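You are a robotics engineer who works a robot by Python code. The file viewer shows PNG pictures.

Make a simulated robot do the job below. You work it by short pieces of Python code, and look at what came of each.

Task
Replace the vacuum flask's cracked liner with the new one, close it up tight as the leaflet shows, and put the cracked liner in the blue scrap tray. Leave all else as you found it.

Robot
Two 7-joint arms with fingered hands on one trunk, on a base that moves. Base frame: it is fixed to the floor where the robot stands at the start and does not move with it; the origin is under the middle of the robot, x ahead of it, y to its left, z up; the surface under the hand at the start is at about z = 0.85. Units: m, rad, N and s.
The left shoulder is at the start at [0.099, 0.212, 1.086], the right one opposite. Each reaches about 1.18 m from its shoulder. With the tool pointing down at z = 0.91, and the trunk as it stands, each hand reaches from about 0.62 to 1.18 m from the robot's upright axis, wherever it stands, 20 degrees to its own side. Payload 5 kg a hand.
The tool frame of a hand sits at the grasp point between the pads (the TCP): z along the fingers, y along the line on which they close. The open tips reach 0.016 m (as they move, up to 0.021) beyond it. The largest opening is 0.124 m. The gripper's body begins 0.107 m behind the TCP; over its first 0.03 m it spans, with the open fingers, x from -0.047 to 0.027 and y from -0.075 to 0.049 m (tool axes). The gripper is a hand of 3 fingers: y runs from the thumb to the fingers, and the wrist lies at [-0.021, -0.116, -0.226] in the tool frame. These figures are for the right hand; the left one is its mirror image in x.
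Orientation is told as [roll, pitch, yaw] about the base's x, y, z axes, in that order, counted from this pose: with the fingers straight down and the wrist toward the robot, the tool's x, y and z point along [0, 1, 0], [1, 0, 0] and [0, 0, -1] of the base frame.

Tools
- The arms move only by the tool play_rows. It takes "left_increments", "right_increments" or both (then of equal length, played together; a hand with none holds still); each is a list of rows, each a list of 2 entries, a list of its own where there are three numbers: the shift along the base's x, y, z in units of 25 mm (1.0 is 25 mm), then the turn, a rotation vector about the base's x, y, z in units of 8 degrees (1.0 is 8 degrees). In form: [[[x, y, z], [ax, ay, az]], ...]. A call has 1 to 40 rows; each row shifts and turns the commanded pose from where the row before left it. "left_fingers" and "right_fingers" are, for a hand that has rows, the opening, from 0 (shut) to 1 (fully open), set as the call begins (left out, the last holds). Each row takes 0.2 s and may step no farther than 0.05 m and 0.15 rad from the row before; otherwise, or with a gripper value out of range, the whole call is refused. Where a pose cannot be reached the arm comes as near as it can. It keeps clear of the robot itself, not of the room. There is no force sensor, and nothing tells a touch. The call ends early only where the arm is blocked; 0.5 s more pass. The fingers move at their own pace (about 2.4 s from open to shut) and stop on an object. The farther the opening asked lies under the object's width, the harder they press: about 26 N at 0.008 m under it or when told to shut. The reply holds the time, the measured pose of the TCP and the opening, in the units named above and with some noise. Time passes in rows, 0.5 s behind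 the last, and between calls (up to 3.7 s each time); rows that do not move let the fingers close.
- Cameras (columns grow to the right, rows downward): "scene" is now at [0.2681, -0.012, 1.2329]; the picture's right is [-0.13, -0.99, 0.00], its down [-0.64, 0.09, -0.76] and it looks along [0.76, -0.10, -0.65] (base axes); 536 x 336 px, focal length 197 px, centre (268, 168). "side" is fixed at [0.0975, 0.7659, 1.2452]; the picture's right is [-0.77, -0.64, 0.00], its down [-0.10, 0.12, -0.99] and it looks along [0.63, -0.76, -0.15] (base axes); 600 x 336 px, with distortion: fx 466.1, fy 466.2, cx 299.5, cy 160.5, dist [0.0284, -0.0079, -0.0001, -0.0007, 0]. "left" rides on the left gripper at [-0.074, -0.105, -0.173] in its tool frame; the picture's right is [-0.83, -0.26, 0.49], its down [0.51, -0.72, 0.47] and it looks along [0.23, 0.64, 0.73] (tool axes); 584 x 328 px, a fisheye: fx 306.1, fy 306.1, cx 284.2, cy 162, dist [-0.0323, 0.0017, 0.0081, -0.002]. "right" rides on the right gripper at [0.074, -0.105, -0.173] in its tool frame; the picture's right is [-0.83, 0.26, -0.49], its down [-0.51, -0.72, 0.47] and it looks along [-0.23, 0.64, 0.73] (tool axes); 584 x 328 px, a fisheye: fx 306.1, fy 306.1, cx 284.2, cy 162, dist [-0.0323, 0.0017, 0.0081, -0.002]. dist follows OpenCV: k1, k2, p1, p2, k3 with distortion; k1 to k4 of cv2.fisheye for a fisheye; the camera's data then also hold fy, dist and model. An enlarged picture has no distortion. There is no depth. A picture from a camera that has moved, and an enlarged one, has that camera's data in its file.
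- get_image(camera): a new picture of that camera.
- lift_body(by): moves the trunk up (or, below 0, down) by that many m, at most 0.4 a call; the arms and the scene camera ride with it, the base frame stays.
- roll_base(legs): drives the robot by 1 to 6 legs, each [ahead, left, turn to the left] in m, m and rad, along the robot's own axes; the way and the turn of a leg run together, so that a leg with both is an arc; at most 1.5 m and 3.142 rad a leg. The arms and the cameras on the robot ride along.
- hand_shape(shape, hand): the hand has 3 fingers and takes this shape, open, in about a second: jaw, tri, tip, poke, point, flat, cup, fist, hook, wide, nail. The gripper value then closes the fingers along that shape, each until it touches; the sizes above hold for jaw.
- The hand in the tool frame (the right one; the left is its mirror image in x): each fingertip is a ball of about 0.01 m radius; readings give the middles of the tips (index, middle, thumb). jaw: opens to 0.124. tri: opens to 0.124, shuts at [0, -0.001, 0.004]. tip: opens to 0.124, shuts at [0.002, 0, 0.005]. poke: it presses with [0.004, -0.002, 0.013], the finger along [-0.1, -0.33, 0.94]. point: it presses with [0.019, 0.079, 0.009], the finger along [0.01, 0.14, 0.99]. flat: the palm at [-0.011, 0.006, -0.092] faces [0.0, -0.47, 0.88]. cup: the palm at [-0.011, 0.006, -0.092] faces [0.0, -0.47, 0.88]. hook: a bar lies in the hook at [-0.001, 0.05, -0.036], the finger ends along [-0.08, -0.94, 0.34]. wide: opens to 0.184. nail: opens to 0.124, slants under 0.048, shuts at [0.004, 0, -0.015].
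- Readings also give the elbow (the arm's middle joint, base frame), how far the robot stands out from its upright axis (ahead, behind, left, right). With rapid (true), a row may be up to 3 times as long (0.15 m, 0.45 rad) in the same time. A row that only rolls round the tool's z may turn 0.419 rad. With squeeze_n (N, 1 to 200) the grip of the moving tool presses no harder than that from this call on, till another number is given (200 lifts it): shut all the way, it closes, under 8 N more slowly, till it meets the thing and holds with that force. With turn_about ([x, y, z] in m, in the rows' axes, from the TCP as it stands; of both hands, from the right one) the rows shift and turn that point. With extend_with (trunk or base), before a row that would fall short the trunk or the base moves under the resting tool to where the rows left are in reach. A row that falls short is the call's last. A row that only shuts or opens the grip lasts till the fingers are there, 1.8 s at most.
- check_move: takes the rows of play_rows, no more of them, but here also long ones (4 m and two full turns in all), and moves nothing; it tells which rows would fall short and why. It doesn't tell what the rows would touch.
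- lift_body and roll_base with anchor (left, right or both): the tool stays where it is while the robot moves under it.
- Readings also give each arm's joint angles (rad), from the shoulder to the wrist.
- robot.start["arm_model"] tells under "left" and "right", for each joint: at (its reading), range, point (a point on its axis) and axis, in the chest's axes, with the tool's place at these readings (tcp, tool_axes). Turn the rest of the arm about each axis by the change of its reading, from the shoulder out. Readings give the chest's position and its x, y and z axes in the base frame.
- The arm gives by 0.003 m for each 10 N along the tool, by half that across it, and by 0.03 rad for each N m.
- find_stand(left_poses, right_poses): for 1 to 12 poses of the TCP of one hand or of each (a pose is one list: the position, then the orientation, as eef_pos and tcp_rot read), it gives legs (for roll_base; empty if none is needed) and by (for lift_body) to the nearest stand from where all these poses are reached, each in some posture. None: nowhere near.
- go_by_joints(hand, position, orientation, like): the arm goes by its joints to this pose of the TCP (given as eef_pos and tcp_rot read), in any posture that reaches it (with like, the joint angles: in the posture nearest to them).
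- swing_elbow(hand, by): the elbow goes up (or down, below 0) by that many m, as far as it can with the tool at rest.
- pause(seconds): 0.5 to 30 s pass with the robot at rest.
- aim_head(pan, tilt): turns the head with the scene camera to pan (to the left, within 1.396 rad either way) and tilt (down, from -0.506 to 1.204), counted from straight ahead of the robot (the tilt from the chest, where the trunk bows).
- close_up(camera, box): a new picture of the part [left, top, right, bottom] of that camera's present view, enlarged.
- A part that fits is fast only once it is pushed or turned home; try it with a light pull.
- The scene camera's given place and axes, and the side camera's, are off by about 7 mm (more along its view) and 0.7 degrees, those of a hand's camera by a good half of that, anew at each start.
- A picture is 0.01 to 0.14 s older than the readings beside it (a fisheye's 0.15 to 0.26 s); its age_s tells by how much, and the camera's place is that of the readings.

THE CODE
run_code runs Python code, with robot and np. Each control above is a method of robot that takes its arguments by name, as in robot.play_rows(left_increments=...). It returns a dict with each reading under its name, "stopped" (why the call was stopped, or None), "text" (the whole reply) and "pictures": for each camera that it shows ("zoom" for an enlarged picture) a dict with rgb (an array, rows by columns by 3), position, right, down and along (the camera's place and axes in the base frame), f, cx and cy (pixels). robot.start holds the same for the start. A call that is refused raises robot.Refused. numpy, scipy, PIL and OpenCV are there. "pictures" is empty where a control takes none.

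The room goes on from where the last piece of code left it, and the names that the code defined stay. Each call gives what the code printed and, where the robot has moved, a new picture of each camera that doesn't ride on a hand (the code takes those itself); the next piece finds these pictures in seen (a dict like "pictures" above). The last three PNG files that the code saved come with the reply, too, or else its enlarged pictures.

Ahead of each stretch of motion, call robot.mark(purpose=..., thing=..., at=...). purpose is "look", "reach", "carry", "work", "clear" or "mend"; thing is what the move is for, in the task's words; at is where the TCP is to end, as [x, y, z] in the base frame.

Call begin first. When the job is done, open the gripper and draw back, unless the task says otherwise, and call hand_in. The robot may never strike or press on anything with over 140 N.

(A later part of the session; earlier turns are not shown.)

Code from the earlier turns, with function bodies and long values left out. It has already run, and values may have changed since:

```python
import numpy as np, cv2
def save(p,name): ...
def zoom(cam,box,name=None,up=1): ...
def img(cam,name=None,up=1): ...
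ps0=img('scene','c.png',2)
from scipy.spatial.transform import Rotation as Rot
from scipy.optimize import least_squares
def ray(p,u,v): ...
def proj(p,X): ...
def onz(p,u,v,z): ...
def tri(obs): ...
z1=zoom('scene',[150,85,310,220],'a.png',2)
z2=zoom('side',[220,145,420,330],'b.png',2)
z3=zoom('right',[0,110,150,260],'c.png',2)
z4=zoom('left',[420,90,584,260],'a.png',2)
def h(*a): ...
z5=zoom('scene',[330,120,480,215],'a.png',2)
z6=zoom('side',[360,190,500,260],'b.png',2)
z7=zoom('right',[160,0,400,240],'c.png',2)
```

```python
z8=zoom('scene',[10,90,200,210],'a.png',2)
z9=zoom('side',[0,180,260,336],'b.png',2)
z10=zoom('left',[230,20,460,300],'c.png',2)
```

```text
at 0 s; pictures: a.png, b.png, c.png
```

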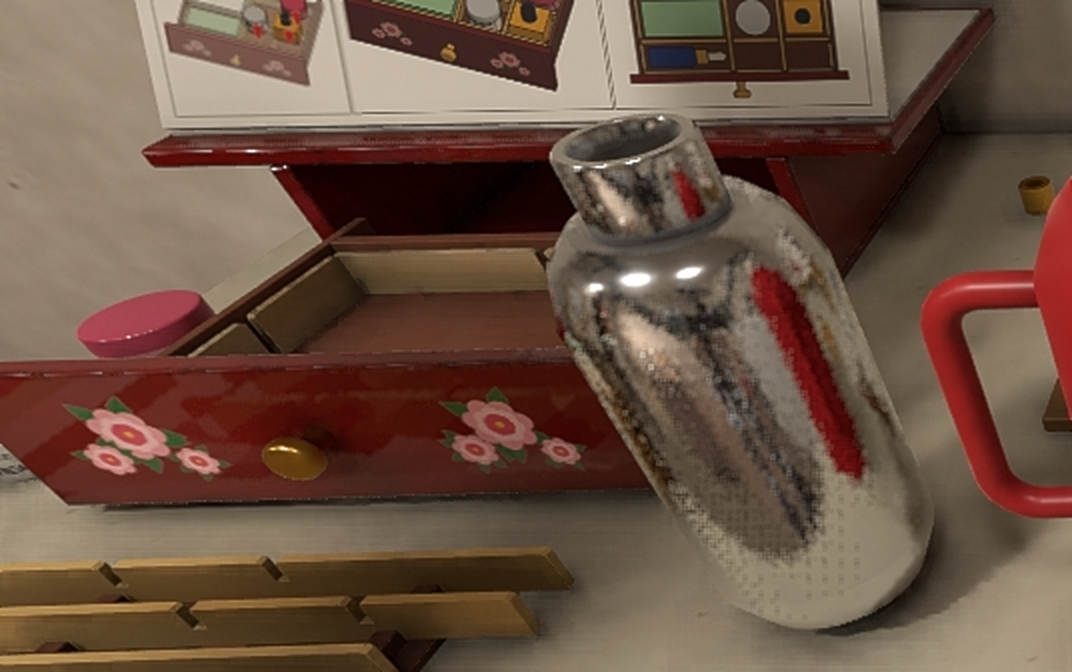

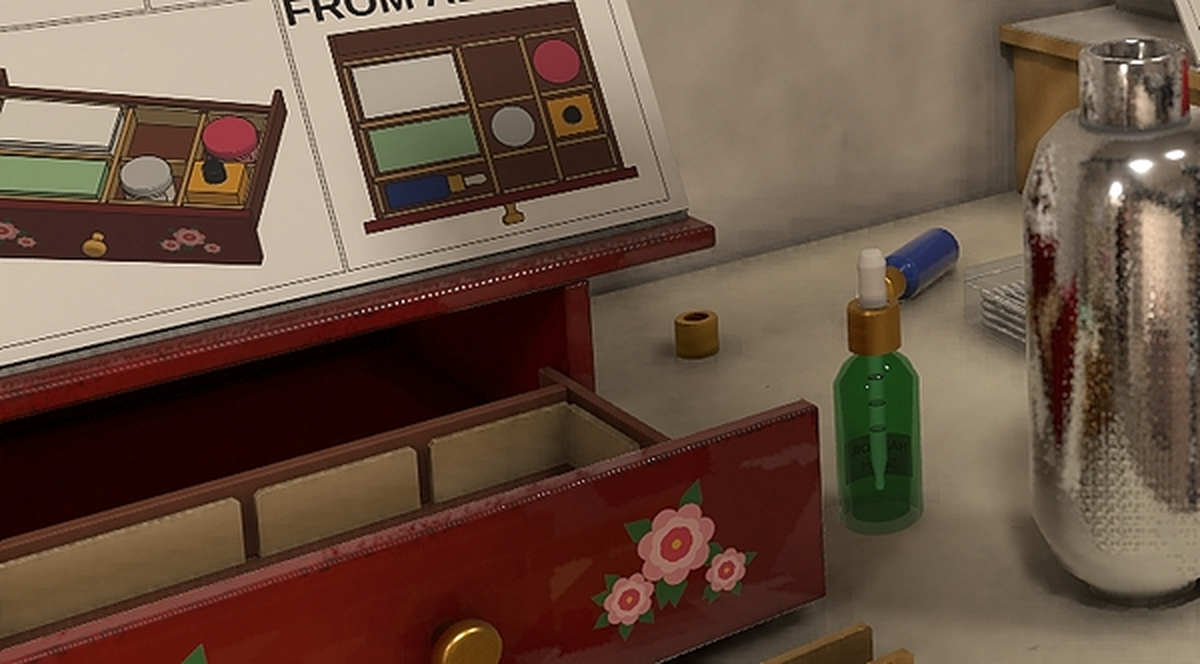

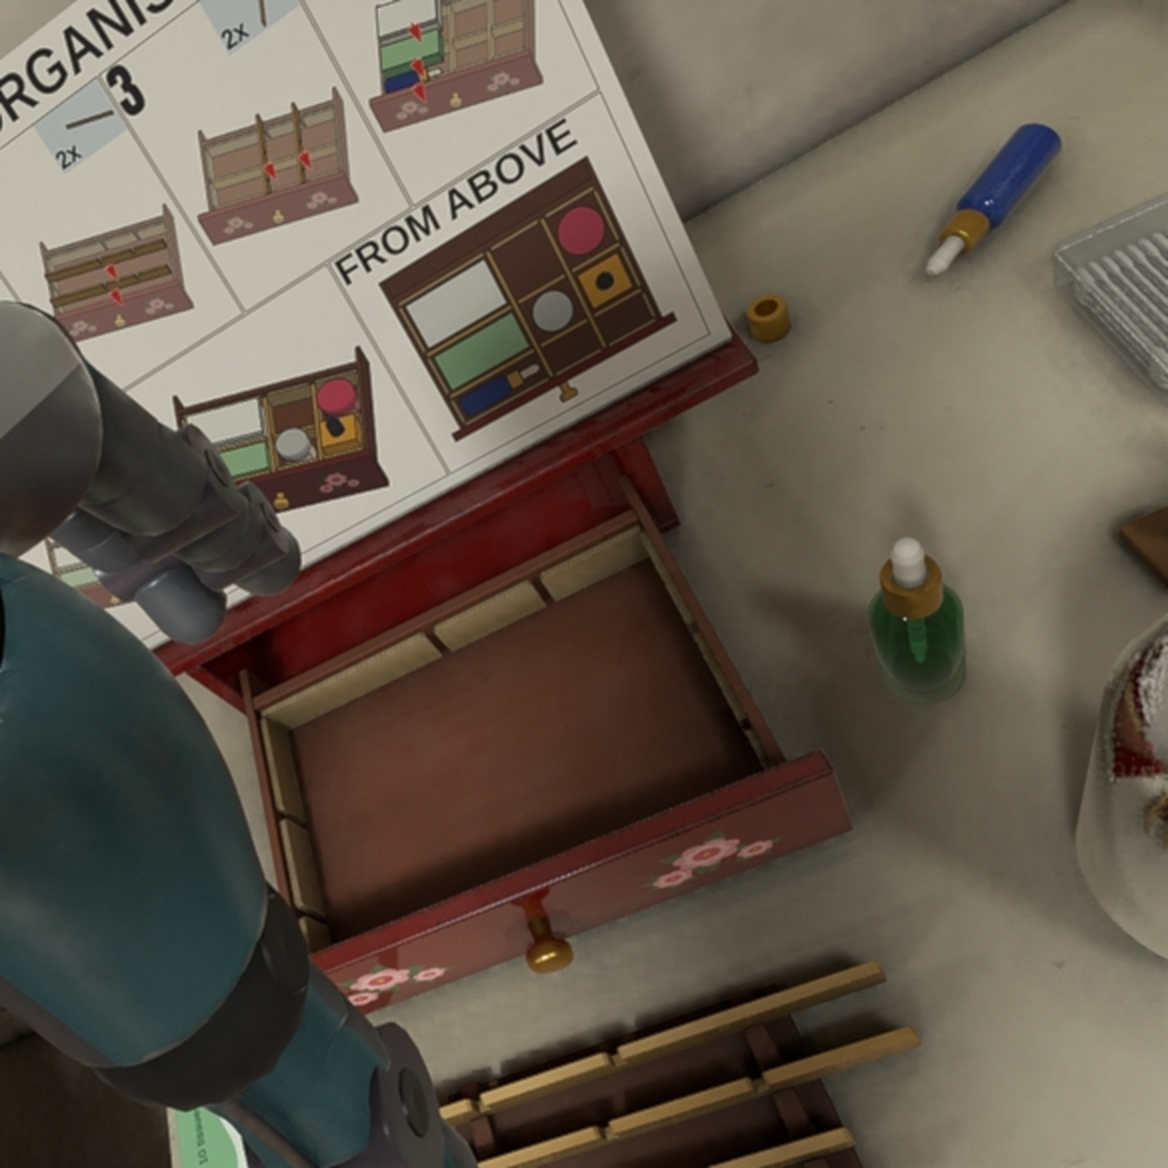

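```python
z11=zoom('scene',[250,0,410,140],'a.png',2)
z12=zoom('side',[215,80,385,220],'b.png',2)
z13=zoom('scene',[0,0,200,125],'c.png',2)
```

```text
at 0 s; pictures: a.png, b.png, c.png
```

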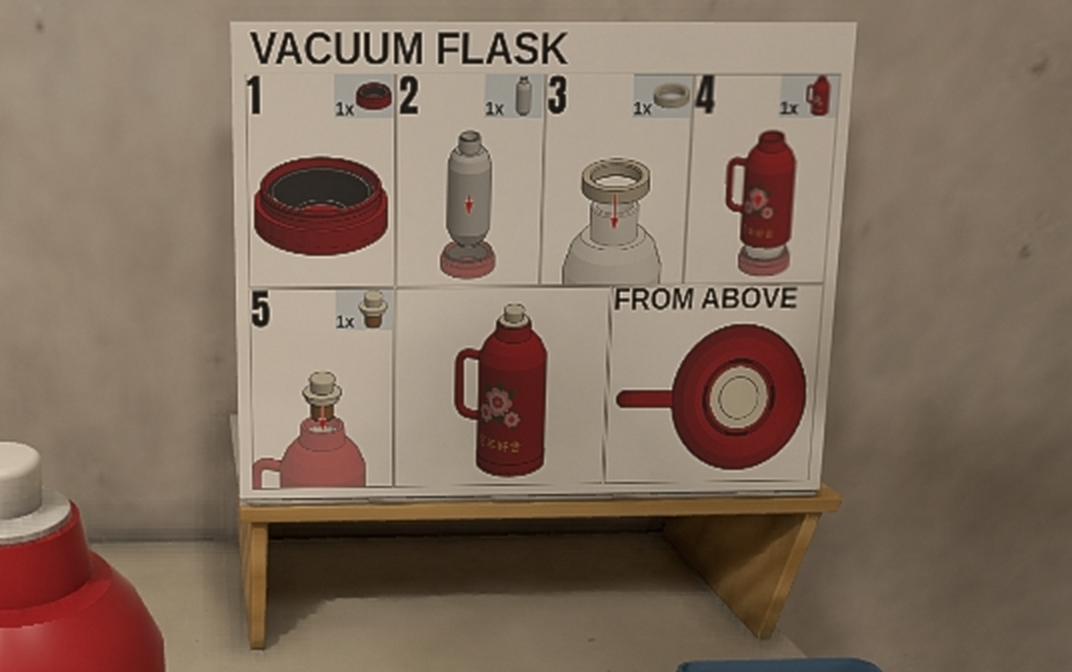

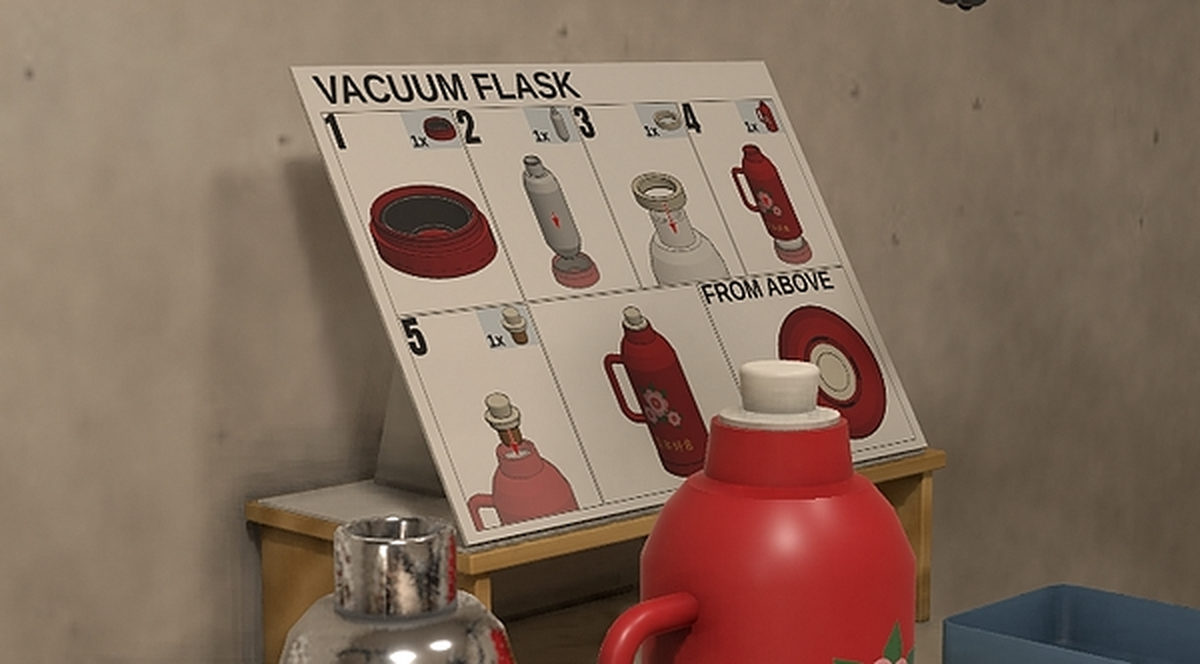

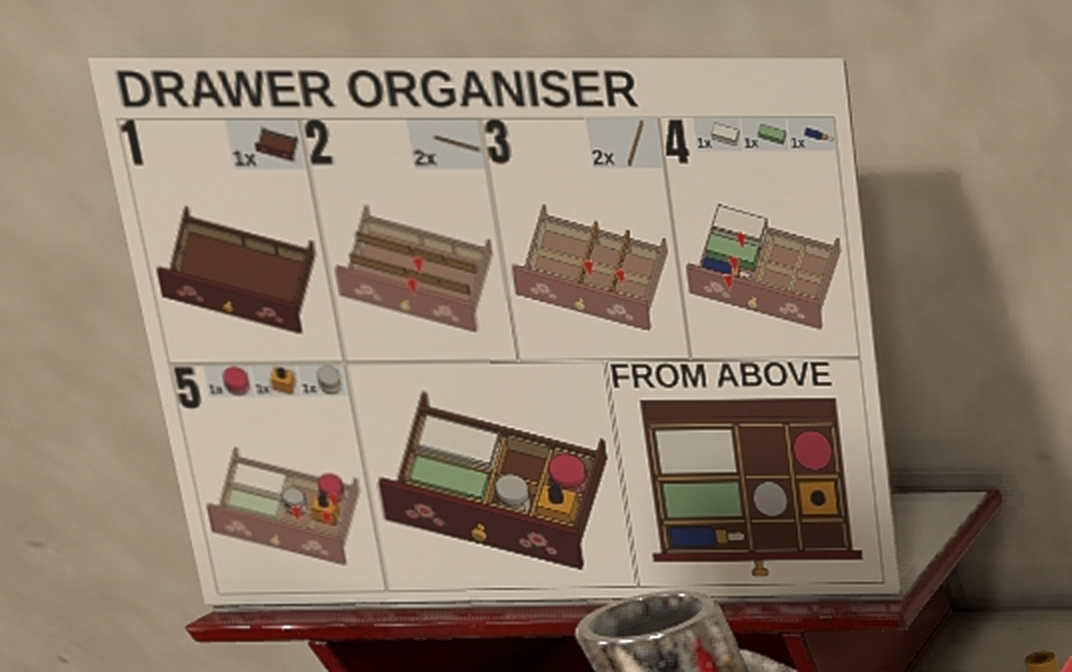

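```python
def h(*a): return [x/2 for x in a]
S,D,L,R_='scene','side','left','right'
pts={
'stop':[(S,z1,471,54),(D,z2,664,46),(R_,z3,234,379)],
'pink':[(R_,z3,810,372),(L,z4,611,311)],
'wring':[(R_,z3,627,281),(L,z4,381,427)],
'drop':[(R_,z3,699,251),(L,z4,524,290)],
'rack1':[(R_,z3,820,472),(L,z4,666,376)],
'rack2':[(R_,z3,559,317),(L,z4,360,503)],
'black':[(S,z1,777,285),(R_,z3,1146,526),(L,z4,1025,63)],
'btip':[(R_,z3,983,88),(L,z4,124,200)],
'gtop':[(D,z9,872,250),(L,z10,908,546)],
'liner':[(D,z2,372,166),(L,z4,538,547),(S,z8,622,140)],
'fl1':[(S,z1,508,454),(D,z2,745,310)],
'fl2':[(S,z1,458,491),(D,z2,708,362)],
'oil':[(S,z1,765,319),(R_,z3,980,628)],
'gold':[(S,z8,1035,182),(D,z9,696,316),(L,z10,767,306)],
'dfl':[(S,z8,499,424),(D,z9,676,544),(L,z10,707,853)],
'dfl2':[(S,z8,475,449),(D,z9,629,599),(L,z10,675,878)],
'dpink':[(S,z13,813,450),(D,z9,556,61),(L,z10,580,231)],
'dblack':[(S,z13,818,498),(D,z9,571,116),(L,z10,604,281)],
'dgrey':[(S,z13,770,498),(D,z9,513,126),(L,z10,552,312)],
'v1':[(S,z11,246,74),(D,z12,321,112),(R_,z7,508,68)],
'v2':[(S,z11,396,287),(D,z12,526,302),(R_,z7,524,493)],
'v3':[(S,z11,394,486),(D,z12,604,503),(R_,z7,370,719)],
'v4':[(S,z11,252,489),(D,z12,476,531),(R_,z7,186,598)],
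'v5':[(S,z11,856,23),(D,z12,764,61)],
'v6':[(S,z11,231,22),(D,z12,293,67)],
'v7':[(S,z11,739,397),(D,z12,832,373)],
'v8':[(S,z11,396,74),(D,z12,455,108),(R_,z7,706,231)],
}
def corr(p,c):
    # c: 3 shift + 3 rotation, in the camera's own axes
    A=np.stack([p['right'],p['down'],p['along']],1)
    u,_,vt=np.linalg.svd(A);A=u@vt
    q=dict(p); q['position']=np.array(p['position'])+A@c[:3]
    B=A@Rot.from_rotvec(c[3:]).as_matrix()
    q['right'],q['down'],q['along']=B[:,0],B[:,1],B[:,2]
    return q
cams=[S,D,L,R_]; names=list(pts)
sig={S:[.004,.004,.007,.008,.008,.008],D:[.004,.004,.007,.008,.008,.008],L:[.0025,.0025,.004,.005,.005,.005],R_:[.0025,.0025,.004,.005,.005,.005]}
X0=np.array([tri([(p,*h(u,v)) for c,p,u,v in pts[n]])[0] for n in names])
def res(x):
    C={c:x[6*i:6*i+6] for i,c in enumerate(cams)}; X=x[24:].reshape(-1,3); r=[]
    for n,Xi in zip(names,X):
        for c,p,u,v in pts[n]:
            r+=list((proj(corr(p,C[c]),Xi)[0]-h(u,v))/0.7)
    for c in cams: r+=list(C[c]/sig[c])
    return np.array(r)
s=least_squares(res,np.r_[np.zeros(24),X0.ravel()],loss='soft_l1',x_scale=0.01)
CAL={c:s.x[6*i:6*i+6] for i,c in enumerate(cams)}
np.set_printoptions(precision=4,suppress=True,linewidth=160)
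print(CAL); rr=res(s.x); print(np.sqrt(np.mean(rr[:-24]**2)),np.abs(rr[:-24]).max())
cov=np.linalg.inv(s.jac.T@s.jac); sd=np.sqrt(np.diag(cov))[24:].reshape(-1,3)
for n,Xi,e in zip(names,s.x[24:].reshape(-1,3),sd): print(n,Xi,e)
```

```text
{'scene': array([ 0.0023, -0.0042, -0.0006,  0.0069,  0.0007, -0.0034]), 'side': array([ 0.0008, -0.    ,  0.0011,  0.0039, -0.0057,  0.0015]), 'left': array([-0.002 , -0.0003,  0.0017,  0.0027,  0.0022,  0.0039]), 'right': array([-0.001 ,  0.0024,  0.0003, -0.0014, -0.0054, -0.0021])}
0.4616613400228809 2.0735216406360126
stop [0.6197 0.0279 1.1136] [0.0027 0.0025 0.003 ]
pink [0.7738 0.0383 0.8981] [0.0038 0.003  0.0049]
wring [0.7807 0.1247 0.8814] [0.0039 0.003  0.0048]
drop [0.7774 0.0814 0.9462] [0.0037 0.0029 0.0043]
rack1 [0.7532 0.0215 0.8548] [0.0038 0.0031 0.0049]
rack2 [0.7633 0.1443 0.8545] [0.0039 0.003  0.0051]
black [ 0.7817 -0.1149  0.9055] [0.004  0.0033 0.0046]
btip [0.9892 0.1065 0.8615] [0.0055 0.0034 0.0056]
gtop [0.7855 0.2487 0.9715] [0.0035 0.0028 0.0038]
liner [0.6538 0.2158 1.0739] [0.0028 0.0025 0.0031]
fl1 [0.5628 0.0318 0.9778] [0.0028 0.0027 0.0036]
fl2 [0.5699 0.0555 0.9538] [0.0028 0.0027 0.0036]
oil [ 0.6943 -0.093   0.9414] [0.0034 0.003  0.0042]
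gold [1.0295 0.1843 0.867 ] [0.0052 0.0033 0.005 ]
dfl [0.7349 0.3815 0.9011] [0.0033 0.0032 0.004 ]
dfl2 [0.7364 0.4007 0.8862] [0.0033 0.0033 0.0041]
dpink [0.9918 0.2773 1.031 ] [0.0047 0.0031 0.004 ]
dblack [0.9781 0.2788 1.0063] [0.0046 0.0031 0.004 ]
dgrey [0.9796 0.3077 1.0068] [0.0046 0.0032 0.004 ]
v1 [ 1.0537 -0.1229  1.2072] [0.0054 0.0033 0.0037]
v2 [ 0.979  -0.2168  1.0935] [0.0051 0.0037 0.0041]
v3 [ 0.9149 -0.2122  0.9796] [0.0047 0.0038 0.0045]
v4 [ 0.9225 -0.1116  0.9787] [0.0046 0.0034 0.0044]
v5 [ 1.0341 -0.534   1.2342] [0.0076 0.007  0.0043]
v6 [ 1.0682 -0.1149  1.2334] [0.0058 0.0036 0.0037]
v7 [ 0.9248 -0.4634  1.0277] [0.0063 0.0061 0.0049]
v8 [ 1.0422 -0.2222  1.2078] [0.0057 0.0037 0.0038]
at 0 s; pictures: none, as the robot has not moved
```

```python
def cp(cam,p): return corr(p,CAL[cam])
def sil(p,u,v,ax):
    o,d=ray(p,u,v); t=((np.array(ax[:2])-o[:2])@d[:2])/(d[:2]@d[:2]); X=o+t*d
    n=np.array([d[1],-d[0]]);n/=np.linalg.norm(n)
    return round(float((X[:2]-ax[:2])@n),4),round(float(X[2]),4)
F=np.array([0.6197,0.0279]); N=np.array([0.6538,0.2158])
zt=cp(D,zoom('side',[300,145,380,195])); zb=cp(D,zoom('side',[295,255,375,305]))
for nm,u,v in [('knob top L',459,170),('R',684,170),('knob bot L',468,280),('R',673,280),('flange L',401,295),('R',741,295),('neck top L',381,312),('R',761,312),('neck bot L',361,460),('R',778,460),('sh L',313,487),('R',826,487),('sh2 L',248,562),('R',890,562)]:
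    print(nm,sil(zt,*h(u,v),F))
for nm,u,v in [('shell L',250,100),('R',1006,100),('seam L',243,285),('R',1007,300),('foot L',243,410),('R',1007,425)]:
    print(nm,sil(zb,*h(u,v),F))
def oncyl(p,u,v,ax,r):
    o,d=ray(p,u,v); a=d[:2]@d[:2]; w=o[:2]-ax[:2]; b=2*w@d[:2]; c=w@w-r*r
    t=(-b-np.sqrt(b*b-4*a*c))/(2*a); return o+t*d
for nm,u,v in [('seam',630,452),('line',630,548),('bottom',630,585),('rubber',630,596)]: print(nm,oncyl(zb,*h(u,v),F,0.056))
q=cp(D,z2)
for nm,u,v in [('top L',328,167),('R',418,167),('neckbot L',327,222),('R',419,222),('sh L',297,240),('R',452,240),('body L',280,290),('R',470,290),('low L',287,550),('R',470,550),('bot L',330,615),('R',430,615)]:
    print('liner',nm,sil(q,*h(u,v),N))
print('flask body top',sil(q,*h(558,188),F),sil(q,*h(768,188),F))
print('handle',tri([(cp(S,z1),*h(278,295)),(q,*h(548,245))]),tri([(cp(S,z1),*h(335,462)),(q,*h(545,420))]))
a=cp(S,z5);b=cp(D,z6)
for P,Q in [((222,128),(112,210)),((495,124),(325,147)),((925,535),(1025,287)),((535,552),(830,373))]: print('tray',tri([(a,*h(*P)),(b,*h(*Q))]))
ps=cp(S,ps0)
for u,v in [(0,466),(460,447),(920,428),(745,250)]: print('edge',onz(ps,*h(u,v),0.85))
print('table corner',onz(b,*h(1105,422),0.85), 'slats',onz(cp(S,z8),*h(548,549),0.87),onz(cp(S,z8),*h(515,593),0.87))
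```

```text
knob top L (-0.0165, 1.1135)
R (0.0165, 1.1139)
knob bot L (-0.015, 1.0971)
R (0.0151, 1.0975)
flange L (-0.0249, 1.0948)
R (0.0251, 1.0954)
neck top L (-0.0278, 1.0923)
R (0.0281, 1.093)
neck bot L (-0.0307, 1.07)
R (0.0309, 1.0709)
sh L (-0.0378, 1.066)
R (0.038, 1.067)
sh2 L (-0.0474, 1.0546)
R (0.0475, 1.0561)
shell L (-0.0567, 0.9)
R (0.0572, 0.9034)
seam L (-0.0577, 0.8706)
R (0.058, 0.8719)
foot L (-0.0577, 0.8505)
R (0.0583, 0.852)
seam [0.5862 0.0728 0.869 ]
line [0.5861 0.0727 0.8544]
bottom [0.5861 0.0727 0.8488]
rubber [0.5861 0.0727 0.8471]
liner top L (-0.0215, 1.0744)
liner R (0.0209, 1.0735)
liner neckbot L (-0.0225, 1.0478)
liner R (0.0211, 1.0467)
liner sh L (-0.0368, 1.0397)
liner R (0.0367, 1.0377)
liner body L (-0.0453, 1.0157)
liner R (0.0452, 1.013)
liner low L (-0.0451, 0.885)
liner R (0.0442, 0.8809)
liner bot L (-0.025, 0.8494)
liner R (0.0242, 0.8469)
flask body top (-0.0574, 1.0347) (0.0573, 1.0367)
handle (array([0.625 , 0.1199, 1.0199]), [0.001, 0.001]) (array([0.6266, 0.1206, 0.9266]), [0.0007, 0.0007])
tray (array([ 0.792 , -0.3956,  0.8928]), [0.0003, 0.0003])
tray (array([ 0.7829, -0.5296,  0.8905]), [0.0001, 0.0001])
tray (array([ 0.5212, -0.5037,  0.891 ]), [0.0007, 0.0007])
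tray (array([ 0.5306, -0.3687,  0.8924]), [0.0001, 0.0001])
edge [0.5834 0.5331 0.85  ]
edge [0.5432 0.0359 0.85  ]
edge [ 0.4991 -0.5107  0.85  ]
edge [ 0.9494 -0.5433  0.85  ]
table corner [ 0.4951 -0.5092  0.85  ] slats [0.6775 0.3487 0.87  ] [0.6505 0.3499 0.87  ]
at 0 s; pictures: 028_zoom.png, 029_zoom.png
```

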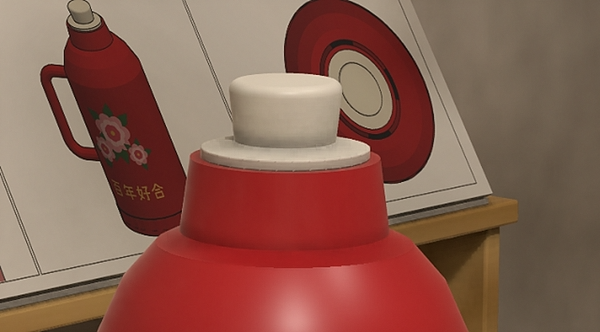

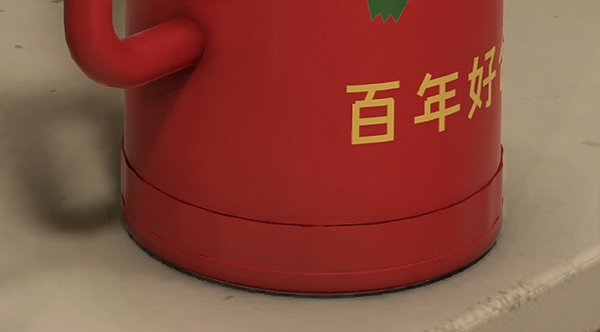

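```python
AM=robot.start['arm_model']
R0=np.array([[0,1,0],[1,0,0],[0,0,-1.]]).T
def rpy2R(rpy): return Rot.from_euler('xyz',rpy).as_matrix()@R0
def R2rpy(R): return Rot.from_matrix(R@R0.T).as_euler('xyz')
def fk(hand,q,cpos,cax,pts=False):
    m=AM[hand]; R=np.eye(3); t=np.zeros(3); P=[]
    for i in range(7):
        a=np.array(m['axis'][i]);a=a/np.linalg.norm(a); p=np.array(m['point'][i])
        P.append(R@p+t)
        Ri=Rot.from_rotvec(a*(q[i]-m['at'][i])).as_matrix()
        t=t+R@(p-Ri@p); R=R@Ri
    C=np.array(cax).T
    X=C@(R@np.array(m['tcp'])+t)+cpos; Rt=C@R@np.array(m['tool_axes']).T
    if pts: return X,Rt,np.array([C@p+cpos for p in P])
    return X,Rt
st=robot.start
for hd in ('left','right'):
    X,Rt,P=fk(hd,st[hd+'_joint angles'],np.array(st['chest position']),st['chest axes'],True); print(X,R2rpy(Rt));print(P)
zl=zoom('side',[40,0,200,140],'a.png',2)
zoom('left',[100,50,380,328],'b.png',1.5)
print(st['left_fingertips'])
print([m for m in dir(robot) if not m.startswith('_')])
```

```text
[0.6745 0.4363 1.21  ] [ 0.0011 -0.0013 -0.0003]
[[0.0988 0.1283 1.0867]
 [0.0988 0.2121 1.0867]
 [0.1085 0.3385 1.1541]
 [0.1637 0.6245 1.3231]
 [0.2968 0.5905 1.3721]
 [0.5584 0.4573 1.4353]
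 [0.5916 0.4574 1.3915]]
[ 0.6412 -0.2638  1.2817] [ 0.0016 -0.0001 -0.0015]
[[ 0.0988 -0.1276  1.0867]
 [ 0.0988 -0.2113  1.0867]
 [ 0.1115 -0.3144  1.1857]
 [ 0.1711 -0.5397  1.4289]
 [ 0.2926 -0.4719  1.4724]
 [ 0.5254 -0.2853  1.5071]
 [ 0.5584 -0.2853  1.4631]]
[[-0.0088, 0.0712, 0.0046], [0.0156, 0.0708, 0.0052], [0.0001, -0.072, 0.0019]]
['Refused', 'start']
at 0 s; pictures: a.png, b.png
```

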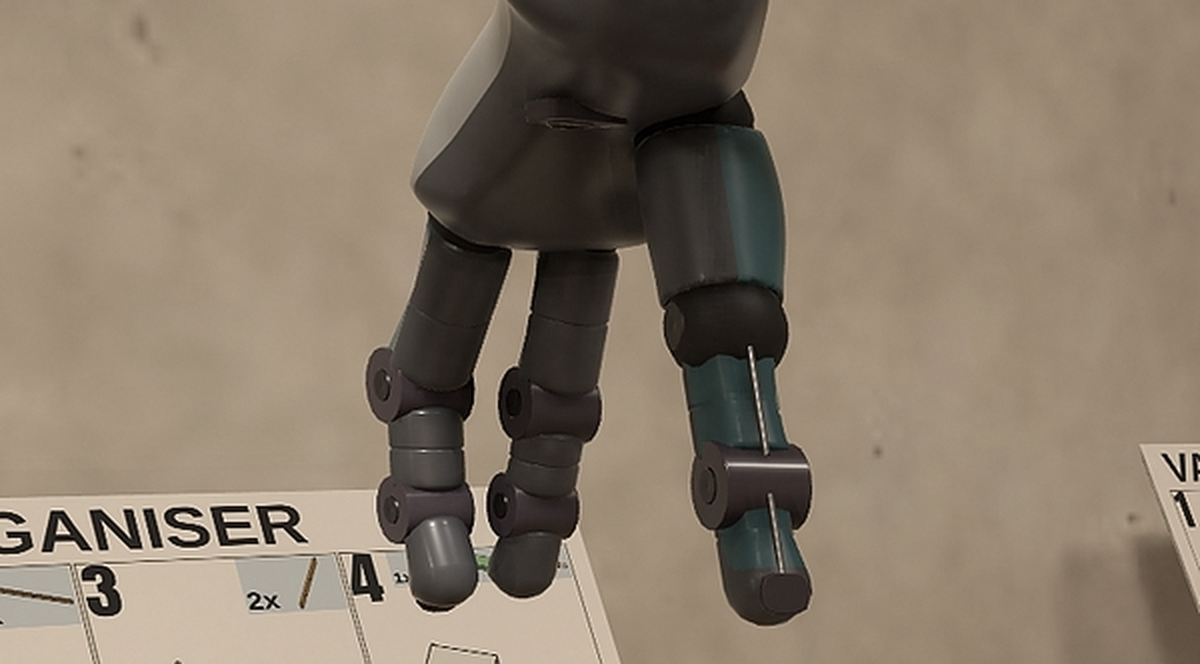

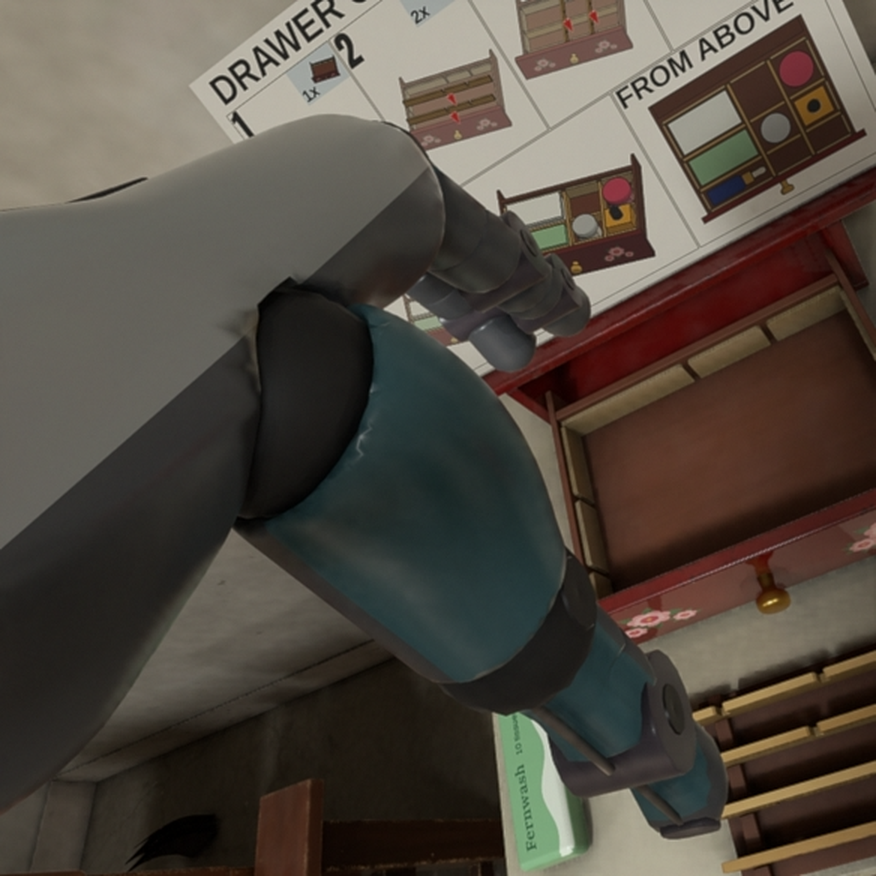

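```python
def jac(hand,q,cpos,cax):
    m=AM[hand]; R=np.eye(3); t=np.zeros(3); P=[];A=[]
    for i in range(7):
        a=np.array(m['axis'][i]);a=a/np.linalg.norm(a); p=np.array(m['point'][i])
        P.append(R@p+t);A.append(R@a)
        th=q[i]-m['at'][i];K=np.array([[0,-a[2],a[1]],[a[2],0,-a[0]],[-a[1],a[0],0]])
        Ri=np.eye(3)+np.sin(th)*K+(1-np.cos(th))*K@K
        t=t+R@(p-Ri@p); R=R@Ri
    C=np.array(cax).T
    X=C@(R@np.array(m['tcp'])+t)+cpos; Rt=C@R@np.array(m['tool_axes']).T
    P=np.array(P)@C.T+cpos;A=np.array(A)@C.T
    J=np.vstack([np.cross(A,X-P).T,A.T])
    return X,Rt,J,P
def ik(hand,X,Rt,q0,cpos,cax,it=60,center=0.0):
    rg=np.array(AM[hand]['range']);q=np.array(q0,float);lo,hi=rg[:,0]+.05,rg[:,1]-.05
    for k in range(it):
        x,r,J,P=jac(hand,q,cpos,cax)
        e=np.r_[X-x,0.3*Rot.from_matrix(Rt@r.T).as_rotvec()];J=J.copy();J[3:]*=0.3
        if np.linalg.norm(e)<2e-4 and (center==0 or k>5): break
        w=np.ones(7)
        for _ in range(3):
            Jw=J*w; Ji=Jw.T@np.linalg.inv(Jw@Jw.T+1e-4*np.eye(6)); dq=w*(Ji@e)
            u=(2*q-lo-hi)/(hi-lo); g=-center*u**5*w; dq+=w*(g-Ji@(Jw@g))
            bad=((q+dq>hi)&(dq>0))|((q+dq<lo)&(dq<0))
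            if not bad.any(): break
            w[bad]=0
        s=np.abs(dq).max()
        if s>0.3:dq*=0.3/s
        q=np.clip(q+dq,lo,hi)
    return q,np.linalg.norm(e),P
def Rdown(yaw): return rpy2R([0,0,np.radians(yaw)])
def Rside(hand,head,pitch,roll=0):
    a,p=np.radians(head),np.radians(pitch)
    z=np.array([np.cos(a)*np.cos(p),np.sin(a)*np.cos(p),-np.sin(p)])
    y=np.array([-np.sin(a),np.cos(a),0])*(1 if hand=='left' else -1)
    return np.stack([np.cross(y,z),y,z],1)@Rot.from_rotvec([0,0,np.radians(roll)]).as_matrix()
cpos0=np.array(st['chest position']);cax0=np.array(st['chest axes'])
for dx,dy,dz in [(0,0,0),(-.1,0,0),(-.2,0,0),(-.3,0,0),(-.2,-.1,0),(-.2,.1,0),(-.1,0,.1),(-.2,0,.1)]:
    c=cpos0+[dx,dy,dz]; out=[]
    for sgn in (1,-1):
        q,e,P=ik('right',np.r_[F,1.09],Rdown(0),st['right_joint angles'],c,cax0,center=.1)
        y=0
        while abs(y)<300:
            q2,e,P=ik('right',np.r_[F,1.09],Rdown(y+sgn*10),q,c,cax0,center=.1)
            if e>1e-3 or np.abs(q2-q).max()>.6:break
            y+=sgn*10;q=q2
        out.append((y,q.round(2)))
    print((dx,dy,dz),out)
    q,e,P=ik('left',np.r_[F,.862],Rside('left',-20,15),[0.3,0.5,0,1.8,0,0,0],c,cax0,center=.1);print('   left',e.round(4),q.round(2),P[3],P[5])
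```

```text
(0, 0, 0) [(0, array([-0.2 ,  2.34,  1.45,  2.29, -1.6 ,  1.44, -1.61])), (0, array([-0.2 ,  2.34,  1.45,  2.29, -1.6 ,  1.44, -1.61]))]
   left 0.1883 [ 0.97  0.02 -1.    1.8   1.83  1.73 -0.52] [0.2774 0.193  0.6418] [ 0.4819 -0.177   0.7747]
(-0.1, 0, 0) [(0, array([-0.05,  2.34,  1.23,  2.19, -1.61,  1.3 , -1.7 ])), (0, array([-0.05,  2.34,  1.23,  2.19, -1.61,  1.3 , -1.7 ]))]
   left 0.3024 [ 0.45  0.2  -0.2   2.08  0.55  0.11  0.43] [-0.0498  0.3     0.6175] [0.3678 0.1834 0.7091]
(-0.2, 0, 0) [(0, array([-0.09,  2.34,  1.24,  2.08, -1.65,  1.31, -1.78])), (0, array([-0.09,  2.34,  1.24,  2.08, -1.65,  1.31, -1.78]))]
   left 0.3978 [ 0.68  0.2  -0.17  2.    0.26 -0.13  0.29] [-0.0423  0.301   0.6189] [0.3605 0.2    0.7733]
(-0.3, 0, 0) [(0, array([-0.06,  2.34,  0.98,  1.96, -1.7 ,  0.83, -1.89])), (0, array([-0.06,  2.34,  0.98,  1.96, -1.7 ,  0.83, -1.89]))]
   left 0.3124 [ 0.9   0.25 -0.29  1.62  0.82  0.21  0.22] [-0.042   0.3185  0.6468] [0.3783 0.198  0.7185]
(-0.2, -0.1, 0) [(0, array([ 0.22,  2.34,  0.96,  2.23, -1.6 ,  0.98, -1.67])), (0, array([ 0.22,  2.34,  0.96,  2.23, -1.6 ,  0.98, -1.67]))]
   left 0.2339 [ 0.71  0.28 -0.09  1.83  0.88 -0.04  0.6 ] [-0.028   0.2416  0.6306] [0.3994 0.1834 0.7321]
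(-0.2, 0.1, 0) [(40, array([-0.49,  2.45,  1.42,  1.62, -1.38,  1.06, -2.89])), (0, array([-0.48,  2.51,  1.44,  1.71, -1.76,  1.35, -2.03]))]
   left 0.3085 [ 0.96  0.5  -0.4   1.9   0.61 -0.42  1.2 ] [0.0676 0.5292 0.6935] [0.4368 0.3303 0.8367]
(-0.1, 0, 0.1) [(0, array([-0.29,  2.34,  1.22,  2.2 , -1.82,  1.13, -1.66])), (0, array([-0.29,  2.34,  1.22,  2.2 , -1.82,  1.13, -1.66]))]
   left 0.4569 [ 0.39  0.5  -0.31  2.08  0.29  0.26  0.3 ] [-0.0704  0.4319  0.7659] [0.3275 0.2371 0.772 ]
(-0.2, 0, 0.1) [(0, array([-0.1 ,  2.34,  1.16,  2.16, -1.71,  1.21, -1.71])), (0, array([-0.1 ,  2.34,  1.16,  2.16, -1.71,  1.21, -1.71]))]
   left 0.2869 [ 0.65  0.2  -0.2   1.8   0.5   0.04  0.5 ] [-0.057   0.3001  0.7171] [0.3711 0.2007 0.7733]
at 0 s; pictures: none, as the robot has not moved
```

```python
from scipy.optimize import lsq_linear
def ik(hand,X,Rt,q0,cpos,cax,it=60,center=0.0):
    rg=np.array(AM[hand]['range']);lo,hi=rg[:,0]+.05,rg[:,1]-.05;q=np.clip(np.array(q0,float),lo+1e-6,hi-1e-6)
    for k in range(it):
        x,r,J,P=jac(hand,q,cpos,cax)
        e=np.r_[X-x,0.3*Rot.from_matrix(Rt@r.T).as_rotvec()];J=J.copy();J[3:]*=0.3
        if np.linalg.norm(e)<3e-4 and (center==0 or k>3): break
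        u=(2*q-lo-hi)/(hi-lo); g=-center*u**5
        lam=0.004+0.2*np.linalg.norm(e)
        dq=lsq_linear(np.vstack([J,lam*np.eye(7)]),np.r_[e,lam*g],bounds=(np.maximum(lo-q,-.3)-1e-9,np.minimum(hi-q,.3)+1e-9),method='bvls').x
        q=q+dq
    return q,np.linalg.norm(e),P
for dx,dy,dz in [(0,0,0),(-.1,0,0),(-.2,0,0),(-.3,0,0),(-.2,-.1,0),(-.2,.1,0),(-.1,0,.1),(-.2,0,.1)]:
    c=cpos0+[dx,dy,dz]; out=[]
    for sgn in (1,-1):
        q,e,P=ik('right',np.r_[F,1.09],Rdown(0),st['right_joint angles'],c,cax0,center=.1)
        y=0
        while abs(y)<300:
            q2,e,P=ik('right',np.r_[F,1.09],Rdown(y+sgn*10),q,c,cax0,center=.1)
            if e>1e-3 or np.abs(q2-q).max()>.6:break
            y+=sgn*10;q=q2
        out.append((y,q.round(2)))
    print((dx,dy,dz),out)
    q,e,P=ik('left',np.r_[F,.862],Rside('left',-20,15),[0.3,0.5,0,1.8,0,0,0],c,cax0,center=.1);print('   left',e.round(4),q.round(2),P[3],P[5])
```

```text
(0, 0, 0) [(0, array([-0.52,  2.52,  1.68,  2.14, -1.74,  1.62, -1.59])), (0, array([-0.52,  2.52,  1.68,  2.14, -1.74,  1.62, -1.59]))]
   left 0.0002 [ 0.38 -0.3  -0.51  2.42 -1.02 -0.99  1.81] [0.0155 0.055  0.6411] [ 0.3703 -0.0044  0.8997]
(-0.1, 0, 0) [(0, array([-0.62,  2.52,  1.7 ,  1.96, -1.85,  1.56, -1.78])), (0, array([-0.62,  2.52,  1.7 ,  1.96, -1.85,  1.56, -1.78]))]
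   left 0.0003 [ 0.61 -0.31 -0.39  2.23 -0.91 -1.01  1.8 ] [0.0205 0.0542 0.6342] [ 0.3703 -0.0044  0.8997]
(-0.2, 0, 0) [(0, array([-0.59,  2.52,  1.59,  1.78, -1.86,  1.36, -1.91])), (0, array([-0.59,  2.52,  1.59,  1.78, -1.86,  1.36, -1.91]))]
   left 0.0002 [ 0.81 -0.3  -0.29  2.02 -0.85 -1.    1.84] [0.0135 0.0625 0.6455] [ 0.3703 -0.0045  0.8997]
(-0.3, 0, 0) [(0, array([-0.58,  2.52,  1.49,  1.64, -1.86,  1.16, -2.01])), (0, array([-0.58,  2.52,  1.49,  1.64, -1.86,  1.16, -2.01]))]
   left 0.0002 [ 1.   -0.3  -0.2   1.77 -0.83 -0.93  1.89] [-0.0055  0.0632  0.6747] [ 0.3702 -0.0045  0.8996]
(-0.2, -0.1, 0) [(0, array([-0.63,  2.52,  1.61,  1.86, -1.9 ,  1.26, -1.82])), (0, array([-0.63,  2.52,  1.61,  1.86, -1.9 ,  1.26, -1.82]))]
   left 0.0002 [ 0.8  -0.3  -0.08  2.1  -0.62 -0.92  1.6 ] [ 0.0101 -0.0333  0.6432] [ 0.3702 -0.0045  0.8997]
(-0.2, 0.1, 0) [(40, array([-0.51,  2.45,  1.44,  1.62, -1.39,  1.07, -2.89])), (0, array([-0.46,  2.52,  1.41,  1.71, -1.74,  1.33, -2.02]))]
   left 0.0002 [ 0.87 -0.31 -0.47  1.89 -1.02 -1.11  2.04] [0.0346 0.1509 0.6557] [ 0.3703 -0.0044  0.8997]
(-0.1, 0, 0.1) [(0, array([-0.66,  2.52,  1.53,  2.02, -1.95,  1.46, -1.67])), (0, array([-0.66,  2.52,  1.53,  2.02, -1.95,  1.46, -1.67]))]
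   left 0.0003 [ 0.47 -0.32 -0.31  2.11 -0.99 -0.77  1.95] [-0.0382  0.0497  0.7367] [ 0.3702 -0.0044  0.8997]
(-0.2, 0, 0.1) [(0, array([-0.63,  2.52,  1.43,  1.84, -1.95,  1.25, -1.81])), (0, array([-0.63,  2.52,  1.43,  1.84, -1.95,  1.25, -1.81]))]
   left 0.0002 [ 0.69 -0.32 -0.23  1.9  -0.95 -0.78  1.97] [-0.0387  0.0519  0.7388] [ 0.3702 -0.0045  0.8997]
at 0 s; pictures: none, as the robot has not moved
```

```python
import time
rng=np.random.default_rng(0)
def sols(hand,X,Rt,c,cax,n=14):
    rg=np.array(AM[hand]['range']);out=[]
    for i in range(n):
        q,e,P=ik(hand,X,Rt,rng.uniform(rg[:,0],rg[:,1])*0.8,c,cax,it=40,center=.1)
        if e<1e-3 and all(np.abs(q-o[0]).max()>.7 for o in out): out.append((q,P))
    return out
def yawrange(hand,X,y0,q0,c,cax):
    o=[]
    for sgn in (-1,1):
        y=y0;q=q0
        while abs(y-y0)<360:
            q2,e,P=ik(hand,X,Rdown(y+sgn*10),q,c,cax,center=.1,it=12)
            if e>1e-3 or np.abs(q2-q).max()>.6:break
            y+=sgn*10;q=q2
        o.append(y)
    return o
def chest(p): p=np.radians(p); return np.array([[np.cos(p),0,-np.sin(p)],[0,1,0],[np.sin(p),0,np.cos(p)]])
t0=time.time()
for dx,dy,dz,pt in [(-.2,0,0,36),(-.2,0,.25,36),(-.2,0,.25,0),(-.05,0,.25,0)]:
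    c=cpos0+[dx,dy,dz];print(dx,dy,dz,pt)
    for y0 in (0,90):
        for q,P in sols('right',np.r_[F,1.09],Rdown(y0),c,chest(pt),8):
            print('  ',y0,yawrange('right',np.r_[F,1.09],y0,q,c,chest(pt)),q.round(2),'elbow',P[3].round(2))
print(time.time()-t0)
```

```text
-0.2 0 0 36
   0 [-110, 40] [ 2.16  0.35 -1.02  1.63 -2.21  1.84 -2.13] elbow [ 0.36 -0.35  1.09]
   0 [-110, 40] [ 2.8   0.42 -1.9   1.63 -1.64  1.23 -1.91] elbow [ 0.28 -0.37  1.33]
   90 [-110, 150] [ 1.96  0.12 -0.46  1.26  1.31 -1.94 -0.62] elbow [ 0.37 -0.25  1.  ]
   90 [60, 150] [ 2.43  0.44 -1.45  1.26 -1.02  1.35  2.43] elbow [ 0.33 -0.38  1.19]
-0.2 0 0.25 36
   0 [-30, 210] [ 1.28 -0.33 -0.17  1.76 -0.33 -1.8   0.1 ] elbow [ 0.2  -0.05  1.  ]
   0 [-120, 210] [ 2.56  0.39 -2.09  1.76  1.14 -1.04  1.55] elbow [ 0.33 -0.37  1.48]
   90 [60, 410] [ 2.67  0.27 -2.45  1.39 -0.12  0.73  1.76] elbow [ 0.33 -0.32  1.53]
   90 [40, 410] [ 1.54  0.04 -0.33  1.39 -2.16  1.88  2.28] elbow [ 0.3  -0.22  1.07]
   90 [70, 410] [ 2.1   0.5  -1.45  1.39 -1.24  1.13  2.37] elbow [ 0.33 -0.41  1.3 ]
-0.2 0 0.25 0
   0 [-120, 210] [ 1.04  0.35 -0.95  1.77  0.52 -1.71  0.96] elbow [ 0.31 -0.35  1.13]
   90 [60, 410] [ 1.93  0.38 -2.24  1.4  -0.47  0.75  1.99] elbow [ 0.34 -0.36  1.49]
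   90 [-120, 210] [ 1.48  0.5  -1.5   1.4   1.92 -1.09 -0.78] elbow [ 0.34 -0.41  1.31]
   90 [70, 410] [ 1.49  0.5  -1.51  1.4  -1.21  1.09  2.36] elbow [ 0.34 -0.41  1.31]
-0.05 0 0.25 0
   0 [-100, 240] [ 2.21  0.28 -2.34  2.15  1.08 -0.95  2.03] elbow [ 0.44 -0.32  1.61]
   0 [-290, 60] [ 2.25  0.25 -2.39  2.15 -2.06  0.9  -1.08] elbow [ 0.43 -0.3   1.62]
   0 [-100, 240] [ 0.94  0.4  -0.97  2.15  0.5  -1.94  1.14] elbow [ 0.43 -0.37  1.1 ]
   90 [80, 420] [ 1.63  0.68 -1.71  1.88 -1.27  0.87  2.65] elbow [ 0.45 -0.48  1.37]
5.567486524581909
at 0 s; pictures: none, as the robot has not moved
```

```python
for dx,dy,dz,pt in [(-.2,0,.25,36),(-.2,0,.25,10),(-.1,0,.25,10),(-.2,0,.18,20),(-.2,.1,.25,10)]:
    c=cpos0+[dx,dy,dz];print(dx,dy,dz,pt)
    for q,P in sols('left',np.r_[F,.862],Rside('left',-15,15),c,chest(pt),8): print('  L',q.round(2),P[3].round(2))
    for q,P in sols('right',np.r_[F,1.31],Rdown(60),c,chest(pt),8): print('  Rhigh',q.round(2),P[3].round(2))
def pose(X,R): return list(map(float,X))+list(map(float,R2rpy(R)))
r=robot.find_stand(left_poses=[pose(np.r_[F,.862],Rside('left',-15,15))],right_poses=[pose(np.r_[F,1.09],Rdown(y)) for y in (-90,0,90,180)]+[pose(np.r_[F,1.31],Rdown(60)),pose([.657,-.45,.9],Rdown(85))])
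print(r['text'])
```

```text
-0.2 0 0.25 36
  L [ 0.64 -0.31 -0.19  1.62  1.78  0.65 -0.65] [-0.06  0.06  0.88]
  L [ 1.56  0.41 -1.71  1.62 -0.38 -1.68 -2.94] [0.26 0.37 1.06]
  L [ 0.86  0.15 -0.72  1.62 -1.02 -1.17  2.75] [0.04 0.26 0.88]
  Rhigh [ 1.8   0.06 -0.34  1.5   0.9  -1.94 -0.23] [ 0.35 -0.23  1.18]
  Rhigh [ 2.86  0.44 -2.15  1.5  -0.77  0.77  2.84] [ 0.26 -0.39  1.59]
  Rhigh [ 2.58  0.53 -1.72  1.5   1.96 -1.   -0.11] [ 0.3  -0.42  1.49]
-0.2 0 0.25 10
  L [ 1.26  0.36 -1.95  1.61 -0.21 -1.73 -2.76] [0.3  0.35 1.12]
  L [ 0.2  -0.22 -0.28  1.61  1.83  0.75 -0.58] [-0.05  0.1   0.88]
  L [ 0.28 -0.02 -0.49  1.61 -1.18 -0.96  2.65] [-0.02  0.18  0.87]
  Rhigh [ 1.9   0.54 -1.4   1.52  1.72 -1.18 -0.03] [ 0.33 -0.43  1.42]
  Rhigh [ 2.5   0.37 -2.32  1.52 -0.55  0.67  2.7 ] [ 0.25 -0.36  1.64]
-0.1 0 0.25 10
  L [ 0.05 -0.07 -0.46  1.81  1.85  0.9  -0.53] [-0.03  0.16  0.87]
  L [ 1.12  0.43 -1.88  1.81 -0.37 -1.89 -2.84] [0.36 0.38 1.07]
  L [ 0.11  0.05 -0.57  1.81 -1.22 -1.04  2.66] [0.   0.21 0.87]
  Rhigh [-0.84  2.52  1.26  1.82  1.96 -0.86  0.08] [ 0.35 -0.46  1.55]
  Rhigh [ 2.09  0.66 -1.61  1.82  1.79 -1.03  0.15] [ 0.38 -0.47  1.48]
  Rhigh [ 1.44  0.4  -0.72  1.82  1.31 -1.69  0.14] [ 0.44 -0.38  1.24]
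-0.2 0 0.18 20
  L [ 0.37 -0.31 -0.23  1.75 -1.22 -0.73  2.3 ] [-0.05  0.06  0.82]
  L [ 0.37 -0.31 -0.23  1.75  1.92  0.73 -0.84] [-0.05  0.06  0.82]
  L [ 1.91  0.14 -2.46  1.75 -2.81  1.74  0.81] [0.38 0.26 1.24]
  Rhigh [ 1.65  0.07 -0.37  1.44 -2.17  1.96  2.95] [ 0.37 -0.23  1.17]
  Rhigh [ 2.29  0.51 -1.57  1.44  1.93 -1.15 -0.09] [ 0.31 -0.41  1.43]
  Rhigh [ 2.75  0.34 -2.33  1.44 -0.45  0.78  2.65] [ 0.23 -0.35  1.59]
-0.2 0.1 0.25 10
  L [ 0.24 -0.33 -0.36  1.47  1.65  0.82 -0.47] [-0.04  0.14  0.9 ]
  L [ 1.11  0.21 -1.74  1.47 -0.34 -1.73 -2.93] [0.28 0.38 1.06]
  L [ 1.56 -0.04 -2.41  1.47 -2.8   1.73  0.77] [0.37 0.27 1.23]
  L [ 0.36 -0.12 -0.62  1.47 -1.26 -1.08  2.73] [0.02 0.24 0.89]
  Rhigh [ 1.5   0.52 -0.75  1.56  1.41 -1.61 -0.15] [ 0.32 -0.33  1.27]
  Rhigh [-0.86  2.48  1.18  1.56  2.16 -0.92 -0.3 ] [ 0.25 -0.38  1.53]
  Rhigh [ 2.16  0.69 -1.78  1.56  2.03 -1.01 -0.24] [ 0.26 -0.39  1.5 ]
legs: [[0.0, -0.075, 0.0]]
by: 0.0
at 0 s; pictures: scene, side
```

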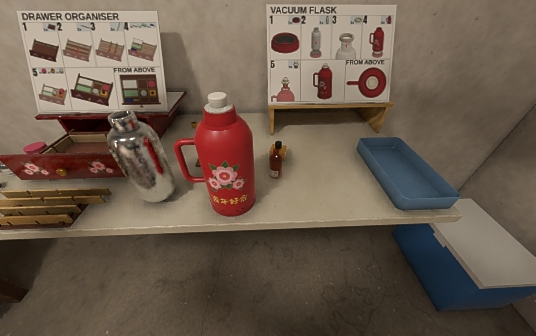

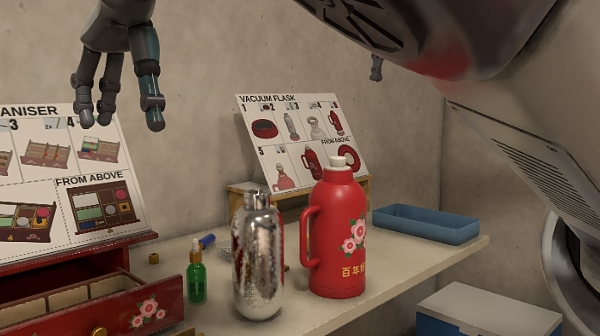

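```python
LAST={}
def upd(r,show=True):
    global LAST
    LAST=r
    if show:
        print('t',r['time'],'stopped',r['stopped'])
        for hd in ('left','right'):
            print(' ',hd,np.array(r[hd+'_eef_pos']),np.degrees(r[hd+'_tcp_rot']).round(1),'open',r[hd+'_opening'],'q',np.array(r[hd+'_joint angles']).round(2))
    return r
robot.mark(purpose='reach',thing='vacuum flask',at=[0.62,0.028,1.105])
r=upd(robot.lift_body(by=0.24,anchor='both')); print(r['text'])
```

```text
t 4.3 stopped None
  left [0.6755 0.4337 1.2083] [ 0.1  0.2 -0.1] open 0.1236 q [-0.1   2.05  0.33  1.93  1.54 -0.78  0.7 ]
  right [ 0.6424 -0.2641  1.2795] [0.1 0.1 0.1] open 0.1237 q [-0.04  2.37  0.41  2.1  -1.52  0.76 -2.08]
time: 4.3
left_eef_pos: [0.6755, 0.4337, 1.2083]
left_tcp_rot: [0.001, 0.003, -0.001]
left_opening: 0.1236
left_shape: jaw
left_fingertips: [[-0.0088, 0.0712, 0.0046], [0.0156, 0.0708, 0.0052], [0.0001, -0.072, 0.0019]]
left_joint angles: [-0.103, 2.051, 0.333, 1.934, 1.538, -0.78, 0.705]
left_elbow: [0.1637, 0.629, 1.5275]
right_eef_pos: [0.6424, -0.2641, 1.2795]
right_tcp_rot: [0.001, 0.001, 0.001]
right_opening: 0.1237
right_shape: jaw
right_fingertips: [[0.0093, 0.0714, 0.004], [-0.0156, 0.0719, 0.0055], [-0.0002, -0.0725, 0.0017]]
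right_joint angles: [-0.038, 2.374, 0.41, 2.101, -1.518, 0.756, -2.079]
right_elbow: [0.1917, -0.5364, 1.6505]
trunk travel left (down, up): [-0.515, 0.048]
robot x, y, heading: [-0.0012, 0.0014, -0.001]
stands out: [0.771, 0.26, 0.725, 0.63]
chest position: [0.0222, -0.0003, 1.3363]
chest axes: [[0.9555, 0.0, -0.2951], [0.0, 1.0, 0.0], [0.2951, 0.0, 0.9555]]
head pan, tilt: [-0.133, 0.703]
at 4 s; pictures: scene, side
```

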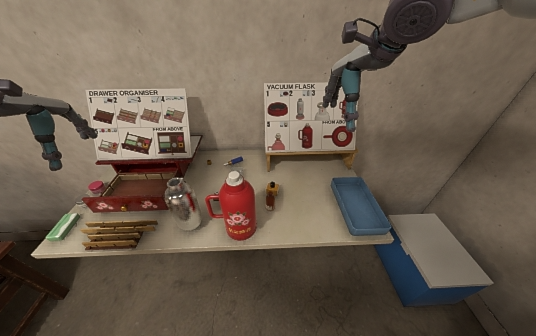

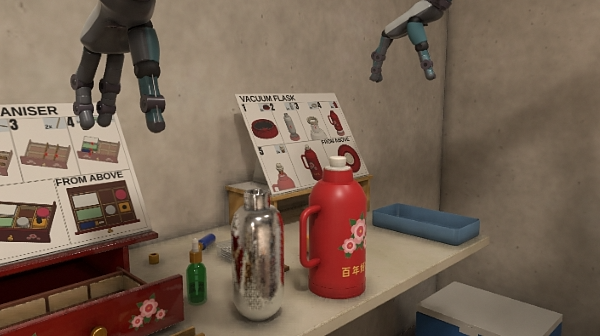

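```python
r=upd(robot.hand_shape(shape='tip',hand='left'),False); print(r['left_fingertips'],r['left_opening'])
r=upd(robot.hand_shape(shape='tri',hand='right')); print(r['right_fingertips'],r['right_opening'])
zA=zoom('side',[40,0,200,140],'a.png',2)
zB=zoom('scene',[0,75,130,180],'b.png',2)
zC=zoom('side',[350,0,470,95],'c.png',2)
print({k:v for k,v in zB.items() if k!='rgb'})
```

```text
[[-0.0001, 0.0709, 0.0033], [0.0133, -0.0032, -0.0509], [0.0001, -0.072, 0.0019]] 0.1163
t 6.1 stopped None
  left [0.6748 0.4353 1.2083] [ 0.1  0.1 -0.1] open 0.1163 q [-0.1   2.05  0.34  1.93  1.54 -0.78  0.7 ]
  right [ 0.6411 -0.2647  1.2808] [ 0.1 -0.1  0.1] open 0.1228 q [-0.04  2.37  0.41  2.1  -1.52  0.76 -2.08]
[[0.0118, 0.0711, 0.0034], [-0.0112, 0.0722, 0.0051], [-0.0002, -0.0725, 0.0017]] 0.1228
{'position': array([ 0.1766, -0.012 ,  1.4972]), 'right': array([-0.1324, -0.9912,  0.    ]), 'down': array([-0.6408,  0.0856, -0.763 ]), 'along': array([ 0.7562, -0.101 , -0.6465]), 'f': 630.5, 'cx': 857.6, 'cy': 297.6, 'age_s': 0.026}
at 7 s; pictures: scene, side, a.png, b.png, c.png
```

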